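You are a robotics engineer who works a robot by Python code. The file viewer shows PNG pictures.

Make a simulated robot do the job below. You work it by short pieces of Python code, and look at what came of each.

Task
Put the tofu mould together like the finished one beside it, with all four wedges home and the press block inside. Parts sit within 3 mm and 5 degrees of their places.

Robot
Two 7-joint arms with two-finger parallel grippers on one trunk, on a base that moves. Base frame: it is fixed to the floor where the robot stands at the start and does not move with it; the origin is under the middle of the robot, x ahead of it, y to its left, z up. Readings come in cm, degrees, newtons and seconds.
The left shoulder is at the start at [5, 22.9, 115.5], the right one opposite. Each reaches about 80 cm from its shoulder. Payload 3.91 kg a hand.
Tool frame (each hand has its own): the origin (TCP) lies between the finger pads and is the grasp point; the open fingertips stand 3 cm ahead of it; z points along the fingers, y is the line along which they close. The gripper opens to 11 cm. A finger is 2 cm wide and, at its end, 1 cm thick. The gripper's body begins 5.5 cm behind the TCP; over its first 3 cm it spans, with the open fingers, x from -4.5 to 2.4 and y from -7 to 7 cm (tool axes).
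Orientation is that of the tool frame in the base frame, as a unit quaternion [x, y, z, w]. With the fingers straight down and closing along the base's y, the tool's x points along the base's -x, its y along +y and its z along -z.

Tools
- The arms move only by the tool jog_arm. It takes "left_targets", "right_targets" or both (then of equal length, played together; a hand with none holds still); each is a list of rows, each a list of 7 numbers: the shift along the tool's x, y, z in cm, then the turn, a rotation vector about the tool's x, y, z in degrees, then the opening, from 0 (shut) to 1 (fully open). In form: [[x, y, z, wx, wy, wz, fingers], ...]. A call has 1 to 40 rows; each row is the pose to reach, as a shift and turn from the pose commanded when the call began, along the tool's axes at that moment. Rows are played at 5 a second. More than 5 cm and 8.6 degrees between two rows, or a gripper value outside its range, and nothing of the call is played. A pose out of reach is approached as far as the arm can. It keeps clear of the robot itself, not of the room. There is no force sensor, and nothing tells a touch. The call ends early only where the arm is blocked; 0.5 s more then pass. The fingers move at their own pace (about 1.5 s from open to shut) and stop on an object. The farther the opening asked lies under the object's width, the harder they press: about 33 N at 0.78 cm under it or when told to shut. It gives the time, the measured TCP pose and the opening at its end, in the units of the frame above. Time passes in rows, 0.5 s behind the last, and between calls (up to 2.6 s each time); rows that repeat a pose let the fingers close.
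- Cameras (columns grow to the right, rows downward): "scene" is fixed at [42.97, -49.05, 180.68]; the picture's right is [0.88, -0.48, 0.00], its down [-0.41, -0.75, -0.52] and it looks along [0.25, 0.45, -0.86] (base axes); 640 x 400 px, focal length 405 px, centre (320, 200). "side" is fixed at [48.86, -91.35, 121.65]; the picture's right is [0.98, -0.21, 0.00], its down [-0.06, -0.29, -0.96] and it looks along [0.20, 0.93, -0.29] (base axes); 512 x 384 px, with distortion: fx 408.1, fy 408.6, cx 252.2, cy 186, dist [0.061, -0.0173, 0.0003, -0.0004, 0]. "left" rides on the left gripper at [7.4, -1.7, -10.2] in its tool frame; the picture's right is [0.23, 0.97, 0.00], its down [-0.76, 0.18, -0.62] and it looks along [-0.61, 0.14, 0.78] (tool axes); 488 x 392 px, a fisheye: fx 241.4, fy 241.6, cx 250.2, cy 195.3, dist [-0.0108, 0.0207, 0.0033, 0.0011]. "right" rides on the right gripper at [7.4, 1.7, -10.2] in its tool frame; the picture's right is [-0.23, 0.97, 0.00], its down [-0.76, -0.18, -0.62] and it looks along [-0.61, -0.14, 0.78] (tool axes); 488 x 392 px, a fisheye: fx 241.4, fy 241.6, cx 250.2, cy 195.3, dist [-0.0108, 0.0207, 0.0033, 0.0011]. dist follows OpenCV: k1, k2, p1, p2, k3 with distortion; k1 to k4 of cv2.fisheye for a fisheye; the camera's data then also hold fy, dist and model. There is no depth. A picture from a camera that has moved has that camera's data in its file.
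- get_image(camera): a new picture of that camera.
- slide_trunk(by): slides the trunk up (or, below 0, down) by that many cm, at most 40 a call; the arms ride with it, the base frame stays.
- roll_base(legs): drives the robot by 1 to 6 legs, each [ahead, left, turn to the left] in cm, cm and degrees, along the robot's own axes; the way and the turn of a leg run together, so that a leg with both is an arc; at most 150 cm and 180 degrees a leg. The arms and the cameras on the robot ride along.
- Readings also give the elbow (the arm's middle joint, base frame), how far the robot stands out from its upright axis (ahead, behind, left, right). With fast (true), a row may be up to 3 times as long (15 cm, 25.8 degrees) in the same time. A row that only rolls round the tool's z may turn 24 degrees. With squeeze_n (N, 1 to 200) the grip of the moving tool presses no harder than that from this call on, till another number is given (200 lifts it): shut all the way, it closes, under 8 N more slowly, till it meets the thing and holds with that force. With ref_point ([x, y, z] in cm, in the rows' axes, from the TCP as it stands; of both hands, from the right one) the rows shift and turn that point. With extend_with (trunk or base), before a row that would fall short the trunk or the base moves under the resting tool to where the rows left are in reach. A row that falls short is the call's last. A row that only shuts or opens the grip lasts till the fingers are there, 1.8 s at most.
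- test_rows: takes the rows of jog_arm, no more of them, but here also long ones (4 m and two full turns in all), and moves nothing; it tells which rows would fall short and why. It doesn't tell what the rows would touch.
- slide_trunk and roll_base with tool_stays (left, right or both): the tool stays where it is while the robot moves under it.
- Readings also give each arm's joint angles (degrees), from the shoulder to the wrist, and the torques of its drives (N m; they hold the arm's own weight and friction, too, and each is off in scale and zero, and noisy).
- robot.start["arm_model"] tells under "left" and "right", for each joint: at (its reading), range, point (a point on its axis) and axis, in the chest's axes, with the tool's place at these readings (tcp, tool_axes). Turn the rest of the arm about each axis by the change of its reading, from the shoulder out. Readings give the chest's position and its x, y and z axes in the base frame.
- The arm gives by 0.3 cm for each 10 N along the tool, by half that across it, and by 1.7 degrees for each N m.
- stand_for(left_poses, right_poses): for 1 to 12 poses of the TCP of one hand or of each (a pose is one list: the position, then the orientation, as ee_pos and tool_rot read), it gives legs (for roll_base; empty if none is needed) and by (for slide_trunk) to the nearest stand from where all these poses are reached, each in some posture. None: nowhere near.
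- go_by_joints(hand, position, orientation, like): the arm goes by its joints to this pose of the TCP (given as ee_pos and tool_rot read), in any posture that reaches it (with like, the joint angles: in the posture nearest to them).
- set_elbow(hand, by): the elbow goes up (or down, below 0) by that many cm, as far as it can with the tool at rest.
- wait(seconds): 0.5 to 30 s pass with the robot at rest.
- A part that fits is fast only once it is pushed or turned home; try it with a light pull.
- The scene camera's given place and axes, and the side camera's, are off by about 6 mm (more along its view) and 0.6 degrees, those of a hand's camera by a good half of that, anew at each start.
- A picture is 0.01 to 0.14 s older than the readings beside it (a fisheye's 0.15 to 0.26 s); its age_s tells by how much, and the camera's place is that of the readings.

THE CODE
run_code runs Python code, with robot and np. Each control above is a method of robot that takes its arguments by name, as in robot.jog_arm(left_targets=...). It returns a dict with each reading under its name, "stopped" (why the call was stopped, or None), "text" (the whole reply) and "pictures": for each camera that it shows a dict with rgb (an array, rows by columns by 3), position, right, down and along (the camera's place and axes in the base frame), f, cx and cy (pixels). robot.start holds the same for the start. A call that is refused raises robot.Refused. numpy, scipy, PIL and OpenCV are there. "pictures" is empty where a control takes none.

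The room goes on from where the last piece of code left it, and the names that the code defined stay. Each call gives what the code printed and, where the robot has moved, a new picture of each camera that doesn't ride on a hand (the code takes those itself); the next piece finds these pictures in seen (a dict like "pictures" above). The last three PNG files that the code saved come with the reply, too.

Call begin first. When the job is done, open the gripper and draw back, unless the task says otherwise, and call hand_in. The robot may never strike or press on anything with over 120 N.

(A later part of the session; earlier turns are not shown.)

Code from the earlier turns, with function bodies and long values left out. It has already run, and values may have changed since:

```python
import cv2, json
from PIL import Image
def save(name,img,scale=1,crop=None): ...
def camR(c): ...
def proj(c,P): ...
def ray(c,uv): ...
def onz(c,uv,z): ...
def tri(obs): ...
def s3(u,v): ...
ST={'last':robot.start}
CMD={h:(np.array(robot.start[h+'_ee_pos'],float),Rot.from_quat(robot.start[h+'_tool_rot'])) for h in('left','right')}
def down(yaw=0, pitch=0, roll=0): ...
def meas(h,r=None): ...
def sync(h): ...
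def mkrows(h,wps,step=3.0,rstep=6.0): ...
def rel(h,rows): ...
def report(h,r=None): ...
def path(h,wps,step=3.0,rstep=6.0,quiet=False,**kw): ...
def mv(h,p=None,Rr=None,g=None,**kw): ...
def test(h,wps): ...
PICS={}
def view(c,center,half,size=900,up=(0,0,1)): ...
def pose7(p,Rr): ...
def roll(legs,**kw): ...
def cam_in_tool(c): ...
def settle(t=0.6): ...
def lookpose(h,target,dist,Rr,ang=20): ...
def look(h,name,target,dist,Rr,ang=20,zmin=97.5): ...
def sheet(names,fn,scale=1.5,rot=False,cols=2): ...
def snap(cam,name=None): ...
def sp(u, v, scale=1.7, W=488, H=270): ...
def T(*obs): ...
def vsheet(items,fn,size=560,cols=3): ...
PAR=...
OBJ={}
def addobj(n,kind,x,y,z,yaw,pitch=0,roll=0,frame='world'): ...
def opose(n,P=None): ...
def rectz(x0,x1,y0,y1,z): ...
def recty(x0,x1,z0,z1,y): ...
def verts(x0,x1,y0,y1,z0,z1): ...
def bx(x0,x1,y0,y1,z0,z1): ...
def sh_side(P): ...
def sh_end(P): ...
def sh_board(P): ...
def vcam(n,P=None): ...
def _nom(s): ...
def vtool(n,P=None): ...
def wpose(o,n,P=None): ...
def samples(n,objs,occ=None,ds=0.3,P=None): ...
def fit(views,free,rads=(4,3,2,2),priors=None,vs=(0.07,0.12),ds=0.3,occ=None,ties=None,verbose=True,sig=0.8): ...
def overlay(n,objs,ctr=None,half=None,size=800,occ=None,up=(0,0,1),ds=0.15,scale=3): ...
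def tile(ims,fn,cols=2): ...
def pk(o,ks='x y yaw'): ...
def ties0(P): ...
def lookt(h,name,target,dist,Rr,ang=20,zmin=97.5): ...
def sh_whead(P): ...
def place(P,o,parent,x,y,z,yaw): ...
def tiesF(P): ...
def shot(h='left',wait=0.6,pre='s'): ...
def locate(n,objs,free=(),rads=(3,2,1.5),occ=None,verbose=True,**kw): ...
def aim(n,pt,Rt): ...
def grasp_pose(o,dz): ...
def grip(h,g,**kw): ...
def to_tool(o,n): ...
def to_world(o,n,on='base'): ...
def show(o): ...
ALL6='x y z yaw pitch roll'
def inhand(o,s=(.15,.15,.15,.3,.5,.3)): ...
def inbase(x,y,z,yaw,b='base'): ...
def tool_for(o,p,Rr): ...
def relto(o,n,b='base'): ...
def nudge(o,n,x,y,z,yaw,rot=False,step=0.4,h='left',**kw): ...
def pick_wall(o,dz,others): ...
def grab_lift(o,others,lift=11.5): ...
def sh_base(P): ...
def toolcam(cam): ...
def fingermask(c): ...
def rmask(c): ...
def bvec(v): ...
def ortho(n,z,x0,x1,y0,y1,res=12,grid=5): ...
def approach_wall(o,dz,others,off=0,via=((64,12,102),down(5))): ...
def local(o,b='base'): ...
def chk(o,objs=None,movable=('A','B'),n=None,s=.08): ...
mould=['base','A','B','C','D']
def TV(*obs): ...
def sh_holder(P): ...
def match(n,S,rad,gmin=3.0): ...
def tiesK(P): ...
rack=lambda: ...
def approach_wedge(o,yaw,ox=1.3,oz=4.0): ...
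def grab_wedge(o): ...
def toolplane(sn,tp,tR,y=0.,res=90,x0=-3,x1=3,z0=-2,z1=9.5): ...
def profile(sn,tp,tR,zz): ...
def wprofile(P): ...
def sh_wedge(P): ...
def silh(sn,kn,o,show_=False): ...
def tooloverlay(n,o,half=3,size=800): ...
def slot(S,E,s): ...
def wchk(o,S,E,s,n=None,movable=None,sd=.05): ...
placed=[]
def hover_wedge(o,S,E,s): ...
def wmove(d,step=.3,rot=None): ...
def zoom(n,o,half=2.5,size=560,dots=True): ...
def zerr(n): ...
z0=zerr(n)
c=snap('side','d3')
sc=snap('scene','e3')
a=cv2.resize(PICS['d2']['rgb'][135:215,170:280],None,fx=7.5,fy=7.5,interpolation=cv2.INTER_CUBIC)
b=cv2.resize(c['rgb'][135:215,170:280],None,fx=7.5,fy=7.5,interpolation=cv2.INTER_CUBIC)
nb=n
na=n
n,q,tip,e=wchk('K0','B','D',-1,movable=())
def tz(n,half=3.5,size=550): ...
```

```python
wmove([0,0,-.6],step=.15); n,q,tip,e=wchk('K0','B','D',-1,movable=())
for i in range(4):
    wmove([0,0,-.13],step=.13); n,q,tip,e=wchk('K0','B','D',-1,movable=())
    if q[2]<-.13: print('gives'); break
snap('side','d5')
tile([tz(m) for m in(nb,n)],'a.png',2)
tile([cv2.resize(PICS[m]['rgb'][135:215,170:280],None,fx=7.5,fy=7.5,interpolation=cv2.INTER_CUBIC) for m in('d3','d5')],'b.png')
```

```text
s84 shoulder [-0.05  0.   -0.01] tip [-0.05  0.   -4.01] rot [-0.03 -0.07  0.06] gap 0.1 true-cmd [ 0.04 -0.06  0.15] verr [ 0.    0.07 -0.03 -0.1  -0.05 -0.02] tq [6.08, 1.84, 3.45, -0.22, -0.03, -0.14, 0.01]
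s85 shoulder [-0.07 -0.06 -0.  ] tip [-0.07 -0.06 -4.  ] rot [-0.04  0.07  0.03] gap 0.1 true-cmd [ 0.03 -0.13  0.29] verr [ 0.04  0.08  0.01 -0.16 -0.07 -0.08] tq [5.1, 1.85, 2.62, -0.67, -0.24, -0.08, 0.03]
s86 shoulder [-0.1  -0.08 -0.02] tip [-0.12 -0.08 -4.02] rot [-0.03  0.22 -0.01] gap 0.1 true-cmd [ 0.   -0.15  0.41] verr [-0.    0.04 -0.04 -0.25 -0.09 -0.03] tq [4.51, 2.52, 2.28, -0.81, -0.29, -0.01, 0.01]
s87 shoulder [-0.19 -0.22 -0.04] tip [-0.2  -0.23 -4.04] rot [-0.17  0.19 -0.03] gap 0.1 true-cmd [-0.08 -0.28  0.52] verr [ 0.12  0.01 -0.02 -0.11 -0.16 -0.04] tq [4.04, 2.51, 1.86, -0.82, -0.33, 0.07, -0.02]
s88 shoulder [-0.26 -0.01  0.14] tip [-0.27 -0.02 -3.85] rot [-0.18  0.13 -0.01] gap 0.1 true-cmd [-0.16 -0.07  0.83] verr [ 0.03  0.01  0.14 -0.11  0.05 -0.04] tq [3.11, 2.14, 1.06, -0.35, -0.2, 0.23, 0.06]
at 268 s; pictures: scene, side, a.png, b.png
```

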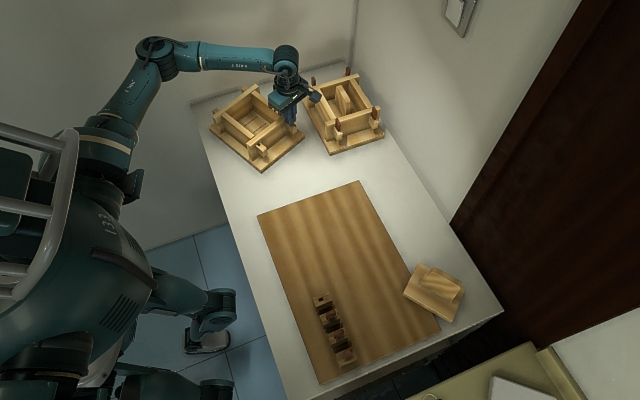

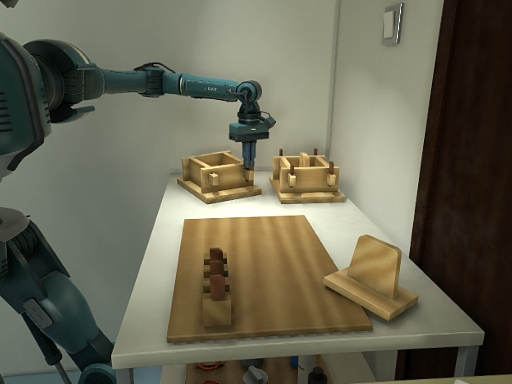

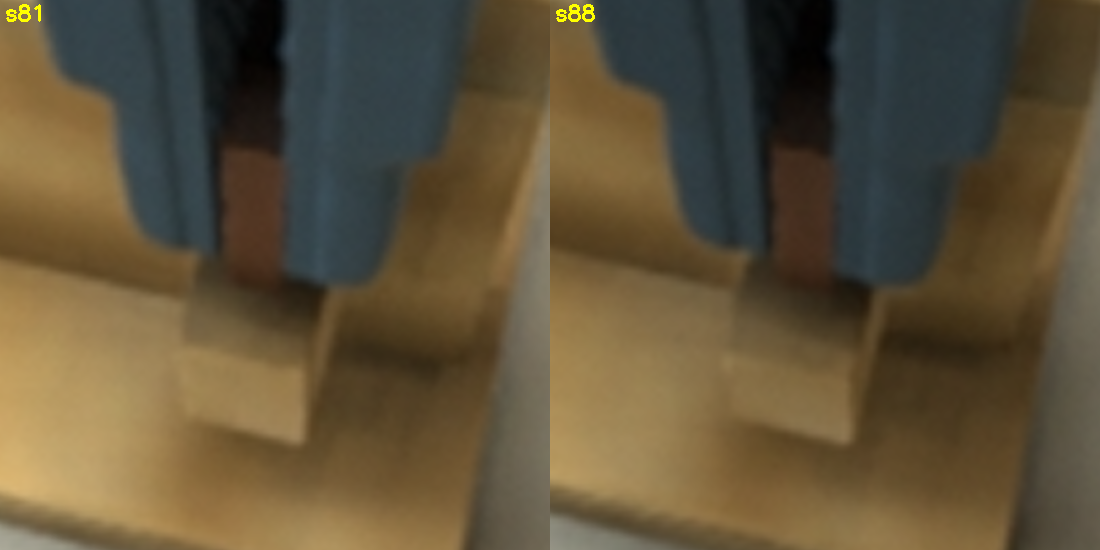

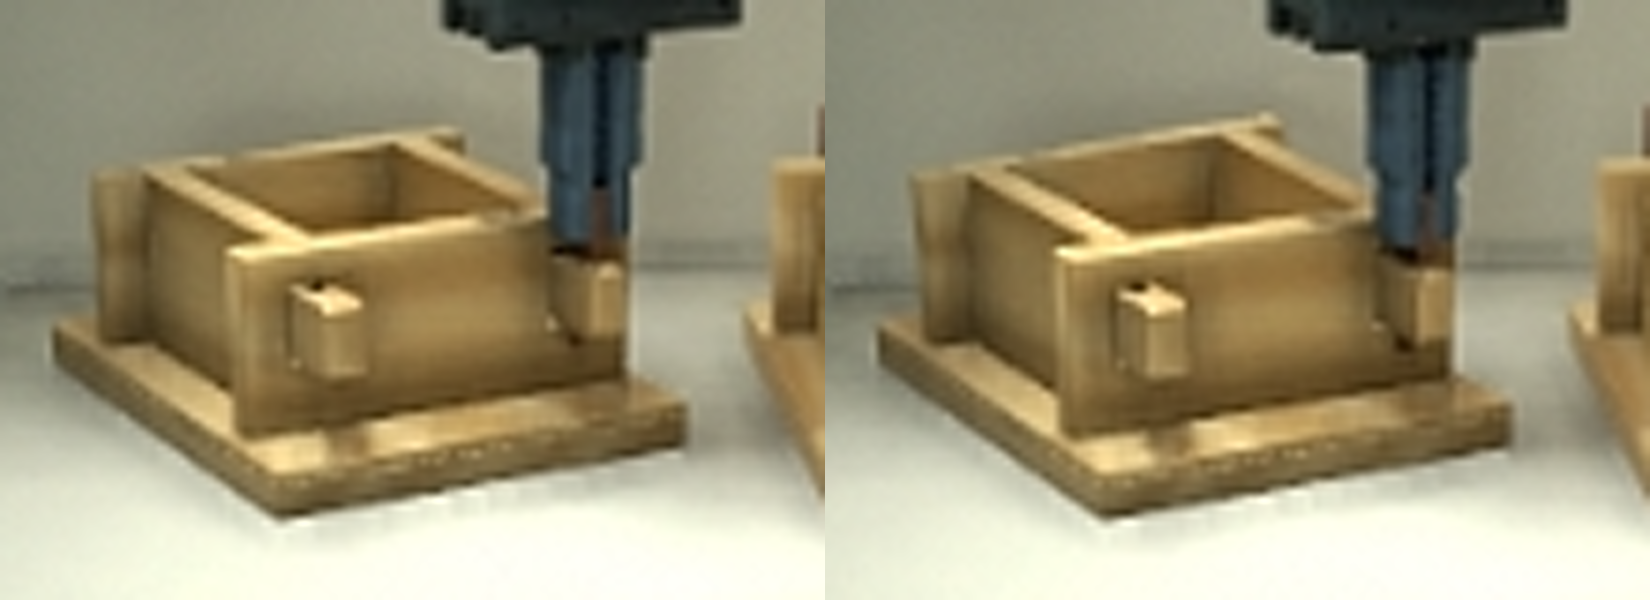

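```python
wmove([0,0,.45],step=.08); wmove([0,0,.37],step=.1); n,q,tip,e=wchk('K0','B','D',-1,movable=()); na=n
snap('side','d6')
wmove([0,0,.3],step=.12); n,q,tip,e=wchk('K0','B','D',-1,movable=())
snap('side','d7')
tile([tz(m) for m in(na,n)],'a.png',2)
tile([cv2.resize(PICS[m]['rgb'][135:215,170:280],None,fx=7.5,fy=7.5,interpolation=cv2.INTER_CUBIC) for m in('d3','d5','d6','d7')],'b.png')
```

```text
s89 shoulder [-0.03  0.03  0.02] tip [-0.01  0.03 -3.98] rot [ 0.08 -0.33  0.08] gap 0.1 true-cmd [ 0.04 -0.05 -0.13] verr [-0.05  0.03 -0.12  0.   -0.02 -0.  ] tq [7.53, 1.3, 4.68, -0.11, 0.07, -0.16, 0.05]
s90 shoulder [ 0.02 -0.01  0.3 ] tip [ 0.04 -0.   -3.7 ] rot [ 0.06 -0.27  0.04] gap 0.1 true-cmd [ 0.09 -0.08 -0.14] verr [ 0.07  0.12 -0.06  0.06 -0.11 -0.07] tq [7.5, 2.04, 5.28, -0.17, -0.03, -0.08, 0.01]
at 272 s; pictures: scene, side, a.png, b.png
```

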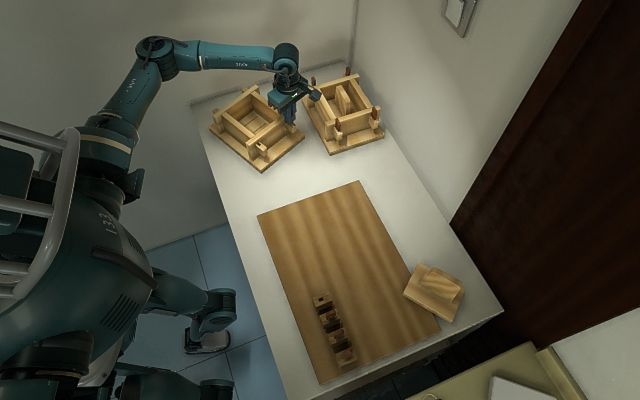

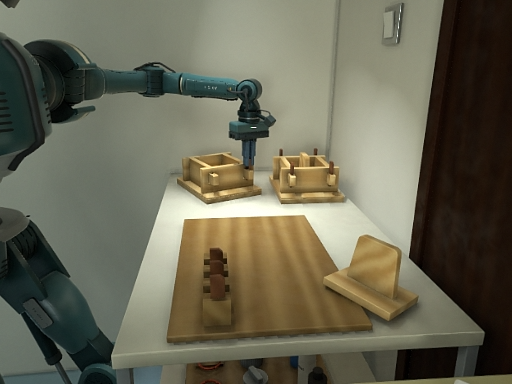

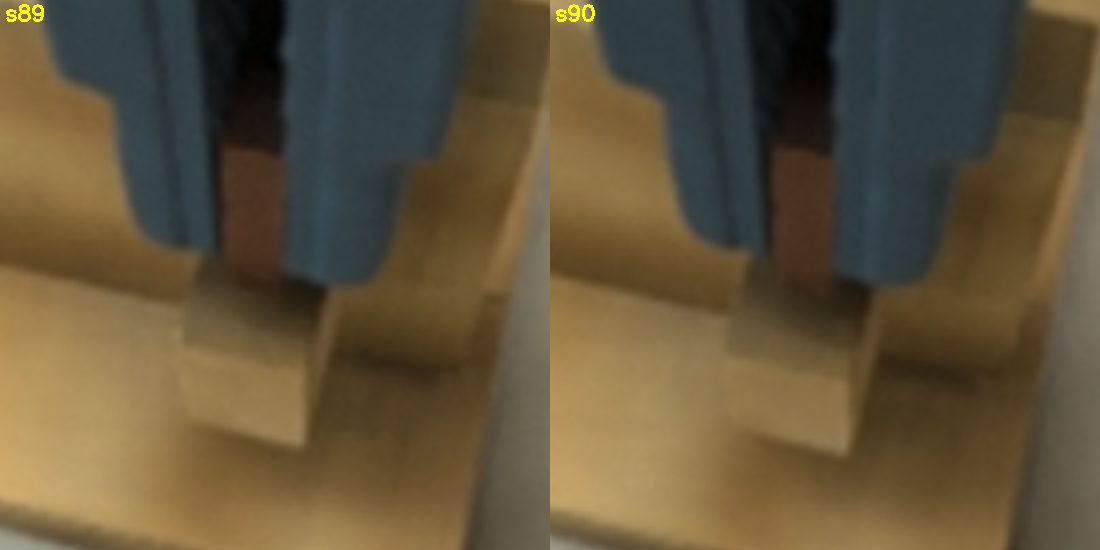

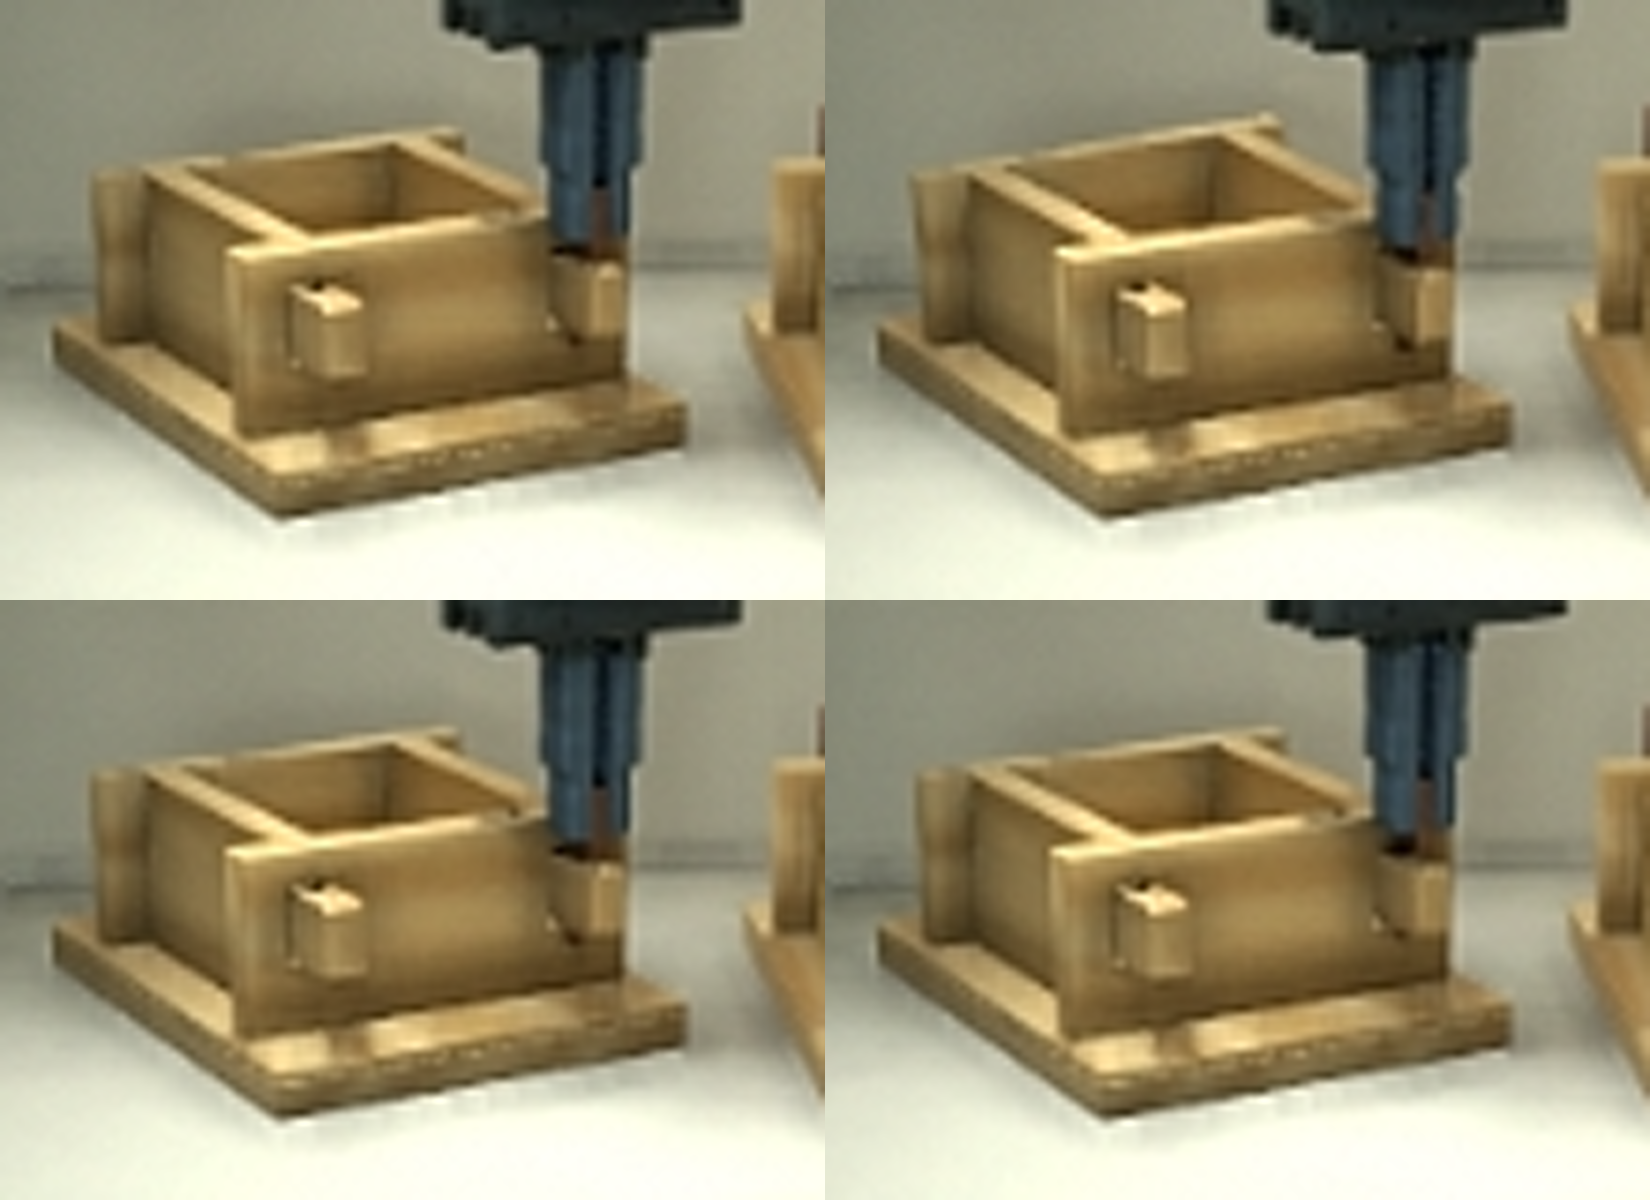

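```python
wmove([-0.03,0.02,-.5],step=.15); n,q,tip,e=wchk('K0','B','D',-1,movable=())
def release_wedge(o,n):
    to_world(o,n); OBJ[o]['kind']='whead'; placed.append(o)
    wmove([0,0,.15]); grip('left',0.25); mv('left',CMD['left'][0]+[0,0,4],step=.8,quiet=True); mv('left',CMD['left'][0]+[0,0,5])
release_wedge('K0',n)
def survey(extra=()):
    mv('left',inbase(-5,0,20,0)[0],down(108.4),1.0,quiet=True); m4=shot()
    mv('left',inbase(2,0,19,0)[0],down(63),quiet=True); m3=shot()
    mv('left',inbase(9,1,18.5,0)[0],down(18.4),quiet=True); m2=shot()
    mv('left',inbase(-8,1,18.5,0)[0],down(18.4)); m1=shot()
    ms=(m1,m2,m3,m4); fr=sum([pk(o,'x y z yaw') for o in 'ABCD'],[])+pk('base')+sum([pk(o,'x y z pitch roll') for o in placed],[])+list(extra)
    fit({m:mould+placed for m in ms},fr,rads=(4,3,2,1.5),ds=.25,priors={k:(PAR[k],.2 if k[-2]=='.' else (.6 if k[0]!='K' else 2)) for k in fr},verbose=False)
    show('base'); [print(o,local(o)) for o in list('ABCD')+placed]
    tile([overlay(m,mould+placed,scale=1.8) for m in ms],'a.png')
    tile([view(vcam(m),inbase(x,y,7,0)[0],3.5,420,up=bvec([0,-1,0]))['rgb'] for m in (m1,m2) for x,y in ([(-7.5,5.8),(-7.5,-5.8)] if m==m1 else [(7.5,5.8),(7.5,-5.8)])],'b.png',4)
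    return ms
ms=survey()
```

```text
s91 shoulder [-0.01 -0.01 -0.01] tip [ 0.01 -0.01 -4.01] rot [ 0.02 -0.28  0.04] gap 0.1 true-cmd [ 0.09 -0.1   0.05] verr [ 0.07  0.07  0.01 -0.03 -0.08 -0.1 ] tq [6.82, 1.93, 3.99, -0.21, -0.04, -0.05, 0.01]
left t 274.9 pos [73.37 25.13 93.9 ] err [-0.063  0.15   0.039] roterr [0.32 0.1  0.16] open 2.71 J [80.4, 79.9, -84.4, 84.3, -92.3, 87.2, -42.8] elb [46.25, 37.22, 114.79] stopped None
left t 277.4 pos [ 73.18  25.   102.94] err [-0.253  0.02   0.079] roterr [ 0.19 -0.08  0.15] open 2.71 J [88.4, 79.3, -77.5, 83.7, -92.6, 102.0, -43.2] elb [46.82, 37.36, 116.22] stopped None
left t 285.9 pos [ 66.33  24.49 102.3 ] err [-0.068 -0.026 -0.135] roterr [ 0.15 -0.21  0.24] open 10.95 J [84.0, 90.8, -74.0, 102.6, -87.9, 99.7, -124.9] elb [41.49, 40.28, 116.13] stopped None
base world [ 64.795  32.446  83.935 108.31    0.      0.   ]
A [ 0.08  5.75 -0.67 -0.05  0.    0.  ]
B [ 0.01 -5.94 -0.69 -0.15  0.    0.  ]
C [  7.53  -0.1   -0.08 -89.56   0.     0.  ]
D [ -7.32  -0.01  -0.12 -90.13   0.     0.  ]
K0 [ -8.23  -5.92   5.8  179.84   0.24   0.03]
at 286 s; pictures: scene, side, a.png, b.png
```

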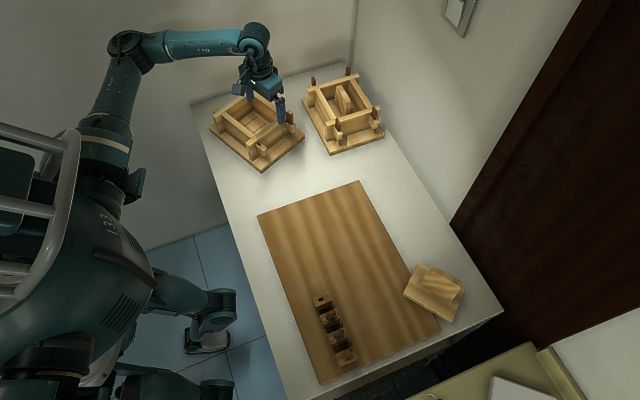

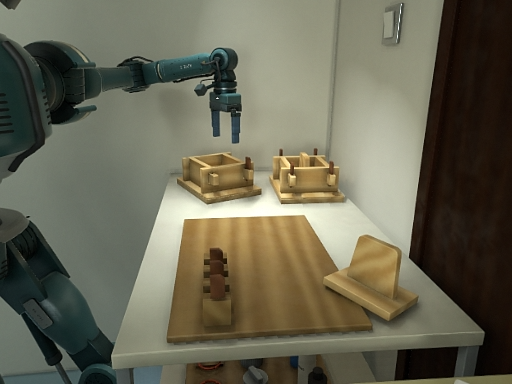

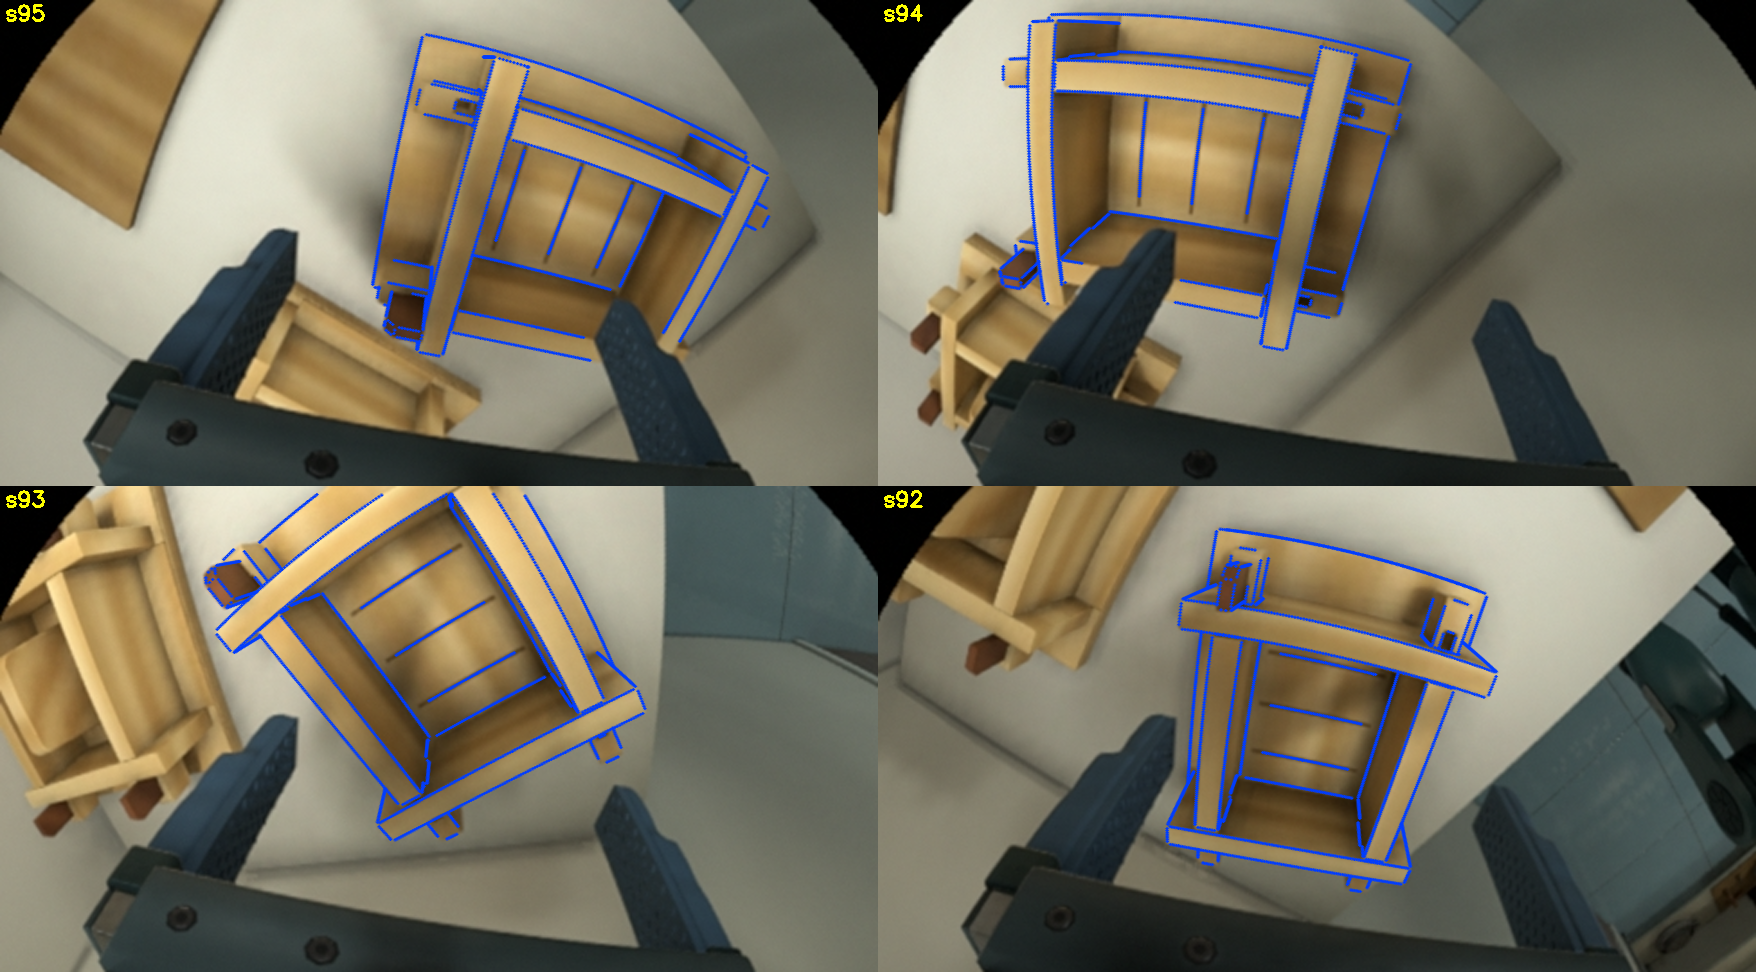

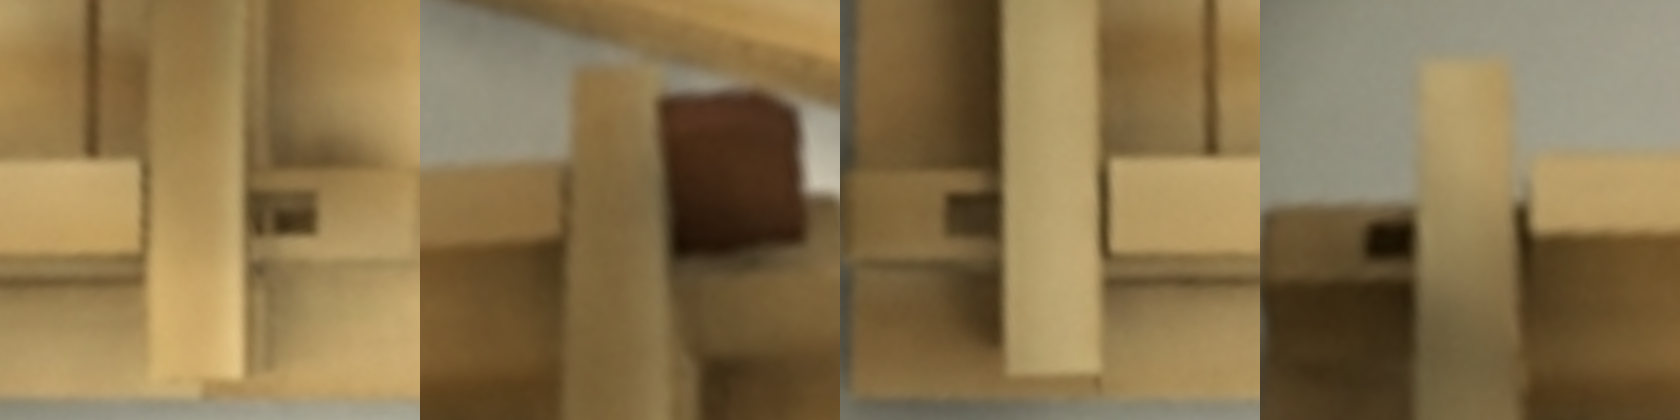

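```python
p,Rr=opose('C'); gp=p+Rr.apply([-.5,0,0]); gp[2]=PAR['base.z']+6.6; gR=down(PAR['C.yaw'])
path('left',[(gp+[0,0,11],gR,0.36)]); mv('left',gp+[0,0,4.5],gR,step=1,quiet=True)
n=shot(); locate(n,mould+placed)
pc,Rc=aim(n,gp,gR); mv('left',pc,Rc,step=1.2)
n=shot(); p,Rr=locate(n,mould+placed); print('to goal',gR.inv().apply(p-gp),np.degrees((Rr*gR.inv()).as_rotvec()))
assert abs(gR.inv().apply(p-gp)[1])<.2
grip('left',0.0)
n=shot(); locate(n,['base','A','B','D']+placed,occ=['C']); to_tool('C',n); show('C')
PAR['C.y']=.04; PAR['C.yaw']=180; PAR['C.roll']=179.86
others=['base','A','B','D']
n,q,e=chk('C',objs=others,n=n,movable=('A','B','D'))
```

```text
left t 288.1 pos [ 61.9   39.52 101.58] err [-0.155  0.057  0.045] roterr [ 0.08  0.24 -0.22] open 3.97 J [85.4, 108.4, -78.3, 95.1, -87.9, 97.4, -150.0] elb [32.34, 43.32, 116.34] stopped None
n 678 med|e| 0.23

s96 true tcp [61.924 39.566 94.993] minus cmd [-0.13   0.103 -0.042] [ 0.08  0.27 -0.2 ]
left t 291.8 pos [62.1  39.58 90.64] err [-0.085  0.22   0.063] roterr [-0.04  0.25  0.17] open 3.97 J [82.1, 107.3, -95.9, 94.3, -88.6, 76.3, -149.6] elb [33.2, 43.28, 116.77] stopped None
n 508 med|e| 0.297

s97 true tcp [62.087 39.474 90.536] minus cmd [-0.098  0.114 -0.041] [-0.01  0.17  0.14]
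to goal [-0.034 -0.    -0.001] [-0.081 -0.101  0.338]
left t 293.1 pos [62.08 39.56 90.61] err [-0.105  0.2    0.033] roterr [-0.04  0.25  0.17] open 1.55 J [82.1, 107.3, -95.9, 94.4, -88.6, 76.2, -149.6] elb [33.2, 43.28, 116.77] stopped None
n 424 med|e| 0.266

s98 true tcp [62.087 39.465 90.543] minus cmd [-0.098  0.105 -0.034] [0.08 0.18 0.16]
C tool [  -0.459    0.009    6.685 -179.636   -0.09  -179.975]
s98 at [ 7.559 -0.108 -0.037] [-89.2    0.14  -0.14] true-cmd [0.13 0.04 0.01] verr [-0.11 -0.05 -0.04  0.02  0.09 -0.05] tq [1.7, 1.98, 5.08, -0.64, 0.02, -0.04, 0.08]
     A[0.04 5.71 0.03] B[-0.02 -5.99 -0.12] D[ -7.38  -0.08 -90.16]
at 294 s; pictures: scene, side
```

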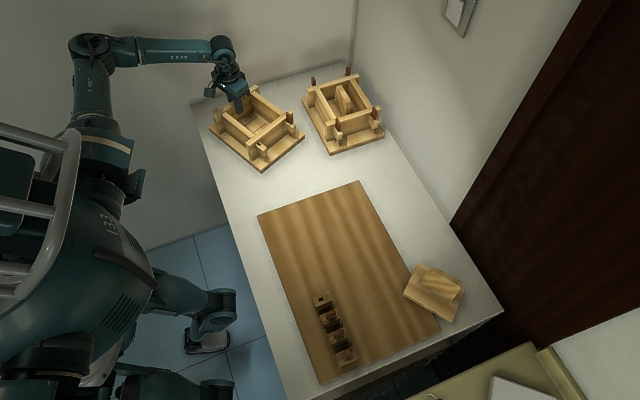

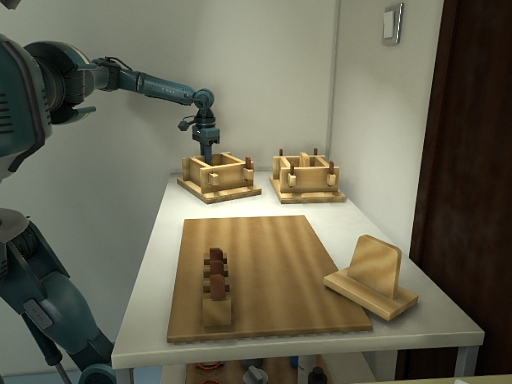

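```python
wmove([7.33-q[0],0,0],step=.1,rot=[0,0,-90.1-e[0]]); n,q,e=chk('C',objs=others,movable=('A','B','D'))
if q[0]>7.27:
    wmove([7.2-q[0],0,0],step=.1); n,q,e=chk('C',objs=others,movable=('A','B','D'))
Image.fromarray(overlay(n,mould+placed)).save('a.png')
```

```text
s99 at [ 7.337 -0.043 -0.048] [-90.23   0.09  -0.09] true-cmd [ 0.14  0.11 -0.  ] verr [-0.05  0.04 -0.03  0.05  0.11  0.1 ] tq [1.78, 2.59, 4.83, -0.16, 0.03, -0.03, 0.01]
     A[0.03 5.72 0.04] B[-0.07 -5.99 -0.12] D[ -7.39   0.01 -90.17]
s100 at [ 7.285 -0.021 -0.062] [-90.11   0.05  -0.08] true-cmd [ 0.22  0.14 -0.02] verr [-0.02 -0.03  0.05  0.02  0.08  0.03] tq [1.93, 0.86, 4.72, 0.56, 0.46, -0.32, 0.02]
     A[-0.01  5.73  0.05] B[-0.1  -5.99 -0.12] D[ -7.41   0.03 -90.25]
at 296 s; pictures: scene, side, a.png
```

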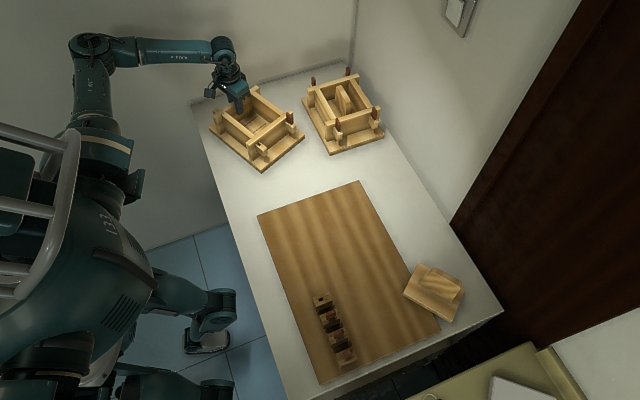

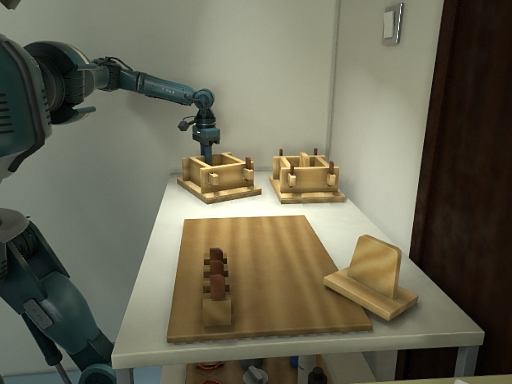

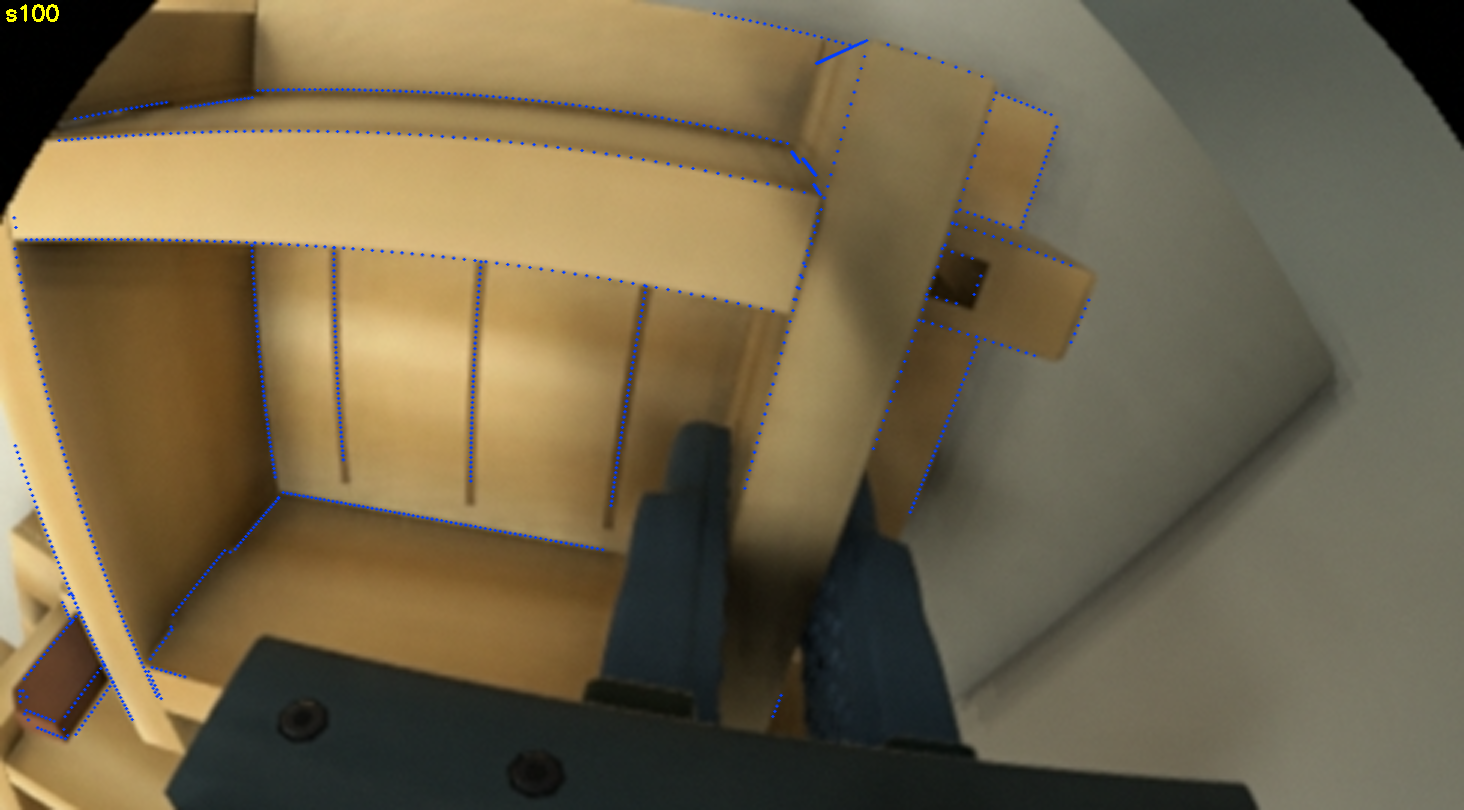

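```python
to_world('C',n); PAR['C.pitch']=PAR['C.roll']=0
wmove([0.1,0,0]); grip('left',0.36)
mv('left',CMD['left'][0]+[0,0,6],step=1.5,quiet=True); mv('left',CMD['left'][0]+[0,0,7],quiet=True)
ms=survey(extra=['base.z'])
```

```text
left t 297.4 pos [62.16 39.16 90.64] err [-0.108  0.051  0.063] roterr [0.1  0.15 0.15] open 3.93 J [81.9, 106.9, -95.7, 94.7, -88.8, 76.3, -149.7] elb [33.16, 43.46, 116.78] stopped None
left t 310.7 pos [ 66.34  24.48 102.56] err [-0.019 -0.057  0.125] roterr [ 0.26 -0.19  0.13] open 11.02 J [78.7, 90.9, -68.1, 102.7, -87.7, 100.4, -124.8] elb [41.32, 40.2, 116.06] stopped None
base world [ 64.764  32.417  83.901 108.317   0.      0.   ]
A [ 0.01  5.75 -0.62 -0.15  0.    0.  ]
B [-0.04 -5.9  -0.62 -0.16  0.    0.  ]
C [  7.68  -0.13  -0.06 -89.9    0.     0.  ]
D [ -7.34  -0.    -0.09 -90.2    0.     0.  ]
K0 [ -8.29  -5.91   5.84 179.83   0.18   0.27]
at 311 s; pictures: scene, side, a.png, b.png
```

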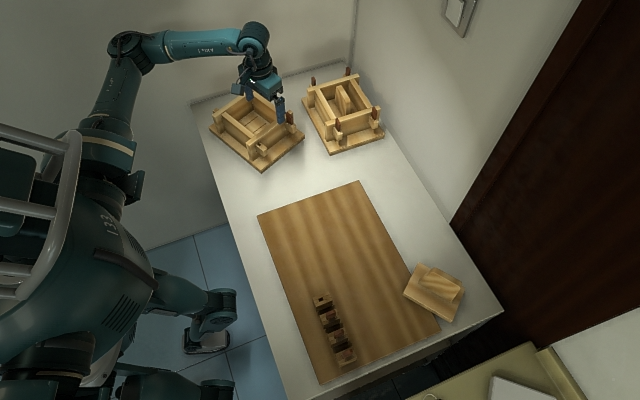

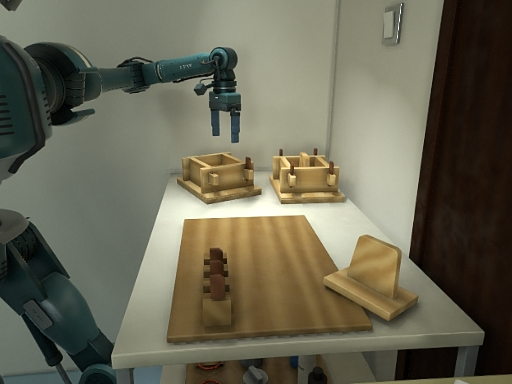

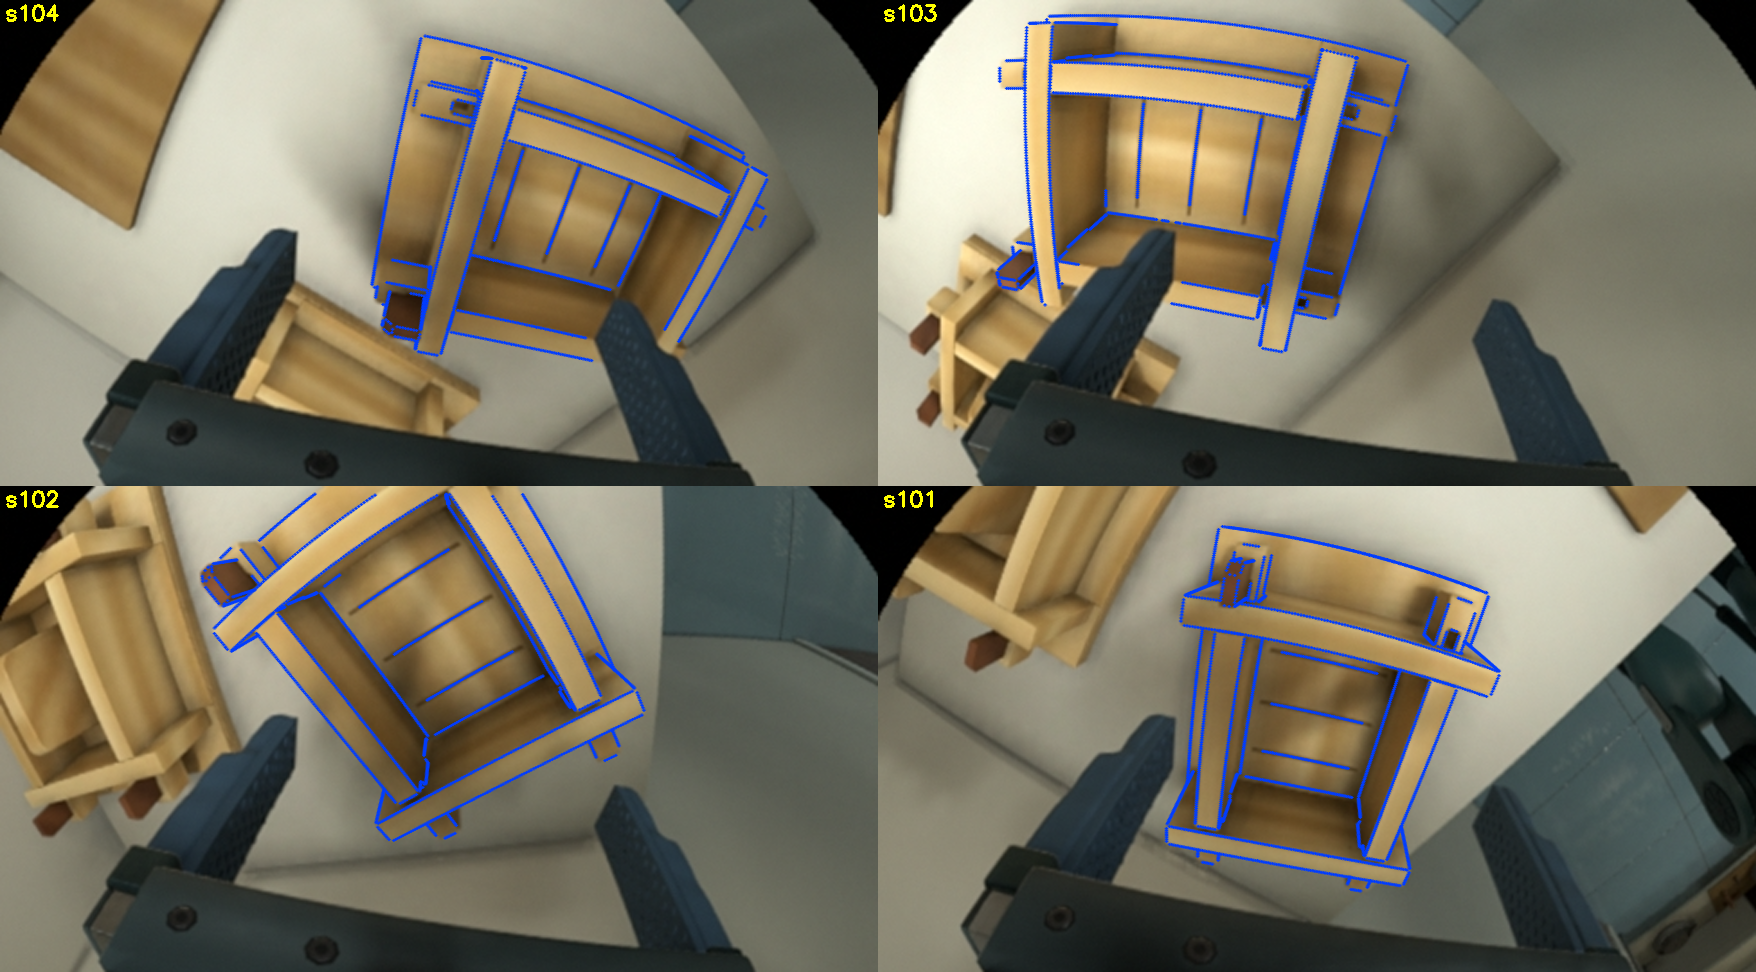

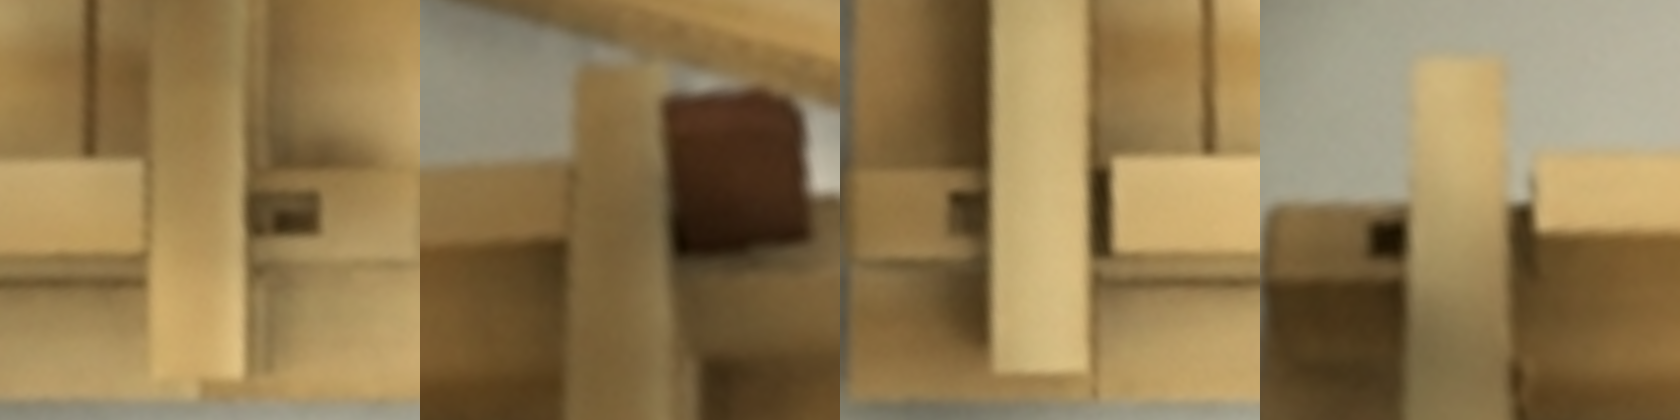

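```python
def where(o,views,ks=ALL6):
    fit({m:mould+placed for m in views},pk(o,ks),rads=(3,2,1.5),ds=.25,priors={k:(PAR[k],.3 if k[-2]=='.' else 3) for k in pk(o,ks)},verbose=False); print(views,o,local(o))
where('C',ms)
PAR['C.pitch']=PAR['C.roll']=0
where('C',ms,'x y z yaw')
mv('left',inbase(9,1,16,0)[0],down(18.4),quiet=True); a=shot(); where('C',[a],'x y yaw')
b=shot(wait=6); where('C',[b],'x y yaw')
tile([view(vcam(m),inbase(7.5,2,6,0)[0],7,800,up=bvec([0,-1,0]))['rgb'] for m in(a,b)],'a.png')
```

```text
('s104', 's103', 's102', 's101') C [  7.54  -0.13  -0.06 -89.88   0.01  -1.1 ]
('s104', 's103', 's102', 's101') C [  7.68  -0.13  -0.06 -89.89   0.     0.  ]
['s105'] C [  7.67  -0.13  -0.06 -89.91   0.     0.  ]
['s106'] C [  7.67  -0.13  -0.06 -89.92   0.     0.  ]
at 319 s; pictures: scene, side, a.png
```

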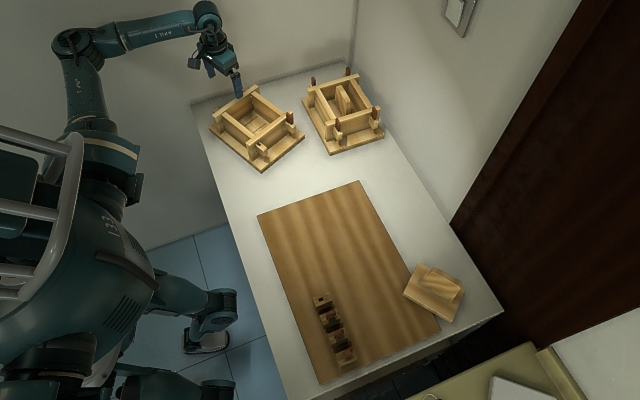

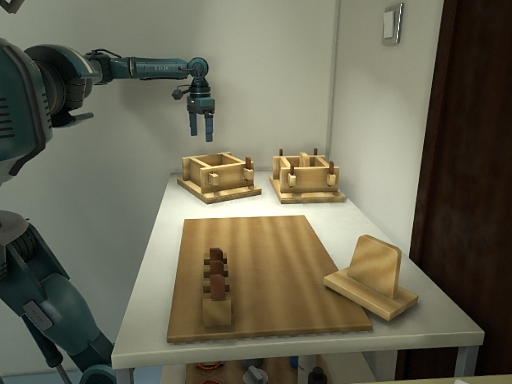

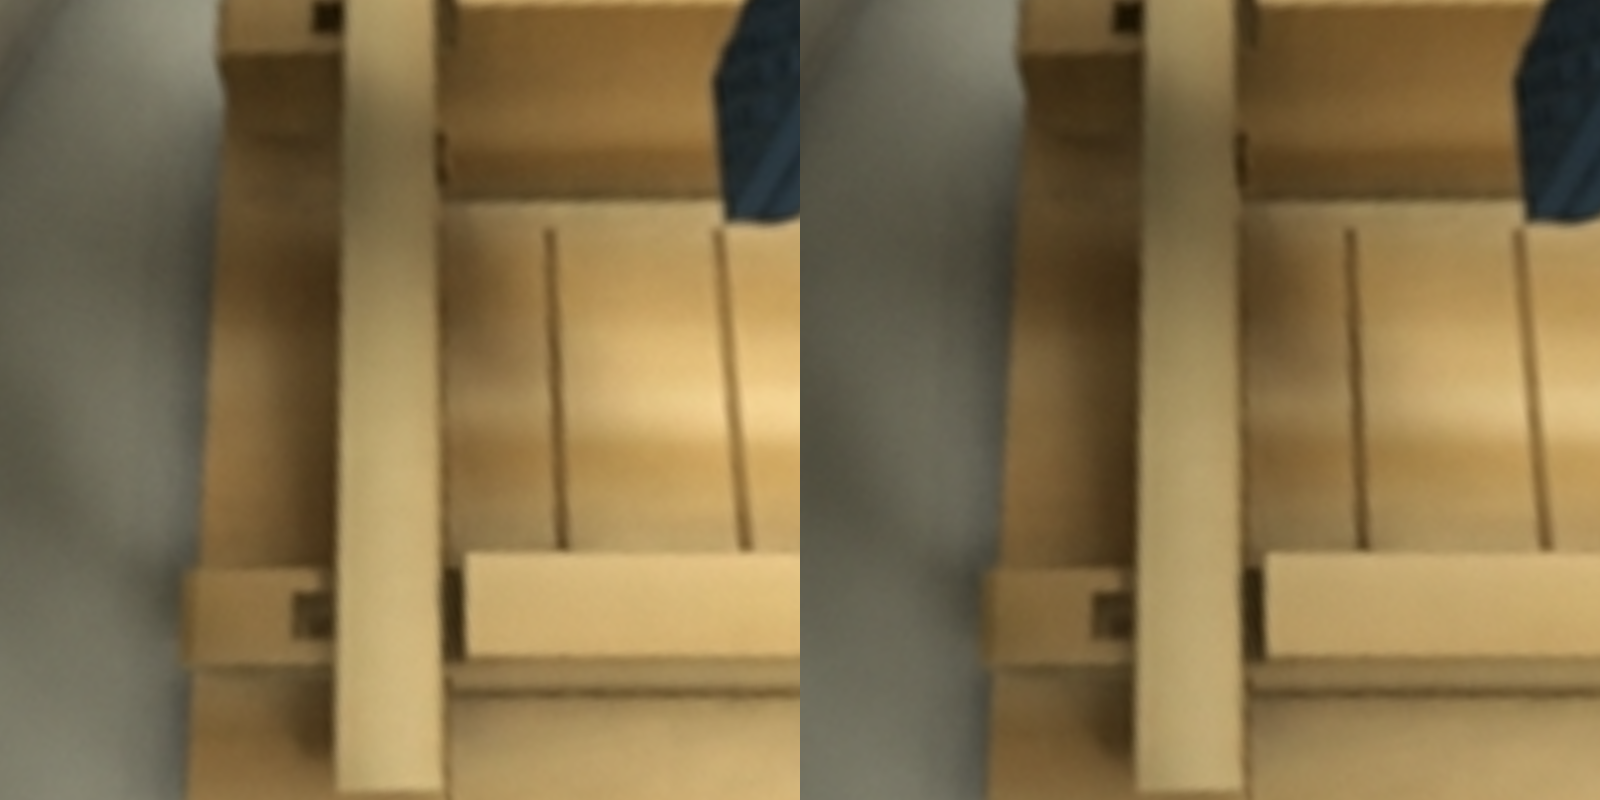

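```python
gR=down(PAR['base.yaw']-90)
path('left',[(inbase(10.4,0,14,0)[0],gR,0.0)]); grip('left',0.0); mv('left',inbase(10.4,0,7.95,0)[0],gR,step=1)
def pchk(objs=('C',)):
    n=shot(); fr=sum([pk(o) for o in objs],[])
    locate(n,mould+placed,free=fr,priors={k:(PAR[k],.25 if k[-2]=='.' else .4) for k in fr},verbose=False,rads=(5,4,3,2,1.5),ds=.25)
    p,Rr=vtool(n); bp,bR=opose('base'); q=bR.inv().apply(p-bp)
    print(n,'tcp',q.round(2),'true-cmd',bR.inv().apply(p-PICS[n]['cmd'][0]).round(2),*[f'{o}{local(o)[[0,1,3]]}' for o in objs],ST['last']['left_joint torques']); return n,q
n,q=pchk()
wmove([9.55-q[0],0,0],step=.2); n,q=pchk()
wmove([9.25-q[0],0,0],step=.1); n,q=pchk()
Image.fromarray(overlay(n,mould+placed)).save('a.png')
```

```text
left t 320.6 pos [61.35 42.38 97.85] err [-0.145  0.09  -0.051] roterr [-0.13  0.09  0.1 ] open 3.15 J [73.1, 111.2, -77.0, 91.9, -84.0, 87.0, -155.8] elb [31.27, 43.35, 118.19] stopped None
left t 321.0 pos [61.34 42.36 97.85] err [-0.155  0.07  -0.051] roterr [-0.02  0.11  0.1 ] open 0.02 J [73.1, 111.2, -77.0, 91.9, -84.0, 87.0, -155.7] elb [31.27, 43.35, 118.19] stopped None
left t 322.8 pos [61.4  42.36 91.8 ] err [-0.095  0.07  -0.051] roterr [-0.02  0.11  0.1 ] open 0.02 J [75.3, 109.2, -89.7, 91.3, -85.3, 76.4, -155.5] elb [32.07, 43.39, 117.94] stopped None
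s107 tcp [10.39  0.09  7.86] true-cmd [-0.01  0.09 -0.09] C[  7.67  -0.13 -90.06] [1.56, 3.89, 5.01, -0.89, 0.05, 0.01, 0.03]
s108 tcp [9.64 0.08 7.87] true-cmd [ 0.08  0.08 -0.08] C[  7.69  -0.12 -89.92] [1.7, 3.74, 4.71, -0.89, 0.01, -0.04, 0.03]
s109 tcp [9.18 0.09 7.89] true-cmd [ 0.01  0.09 -0.06] C[  7.39  -0.12 -89.7 ] [1.93, 3.42, 4.88, -1.01, 0.05, -0.05, -0.03]
at 327 s; pictures: scene, side, a.png
```

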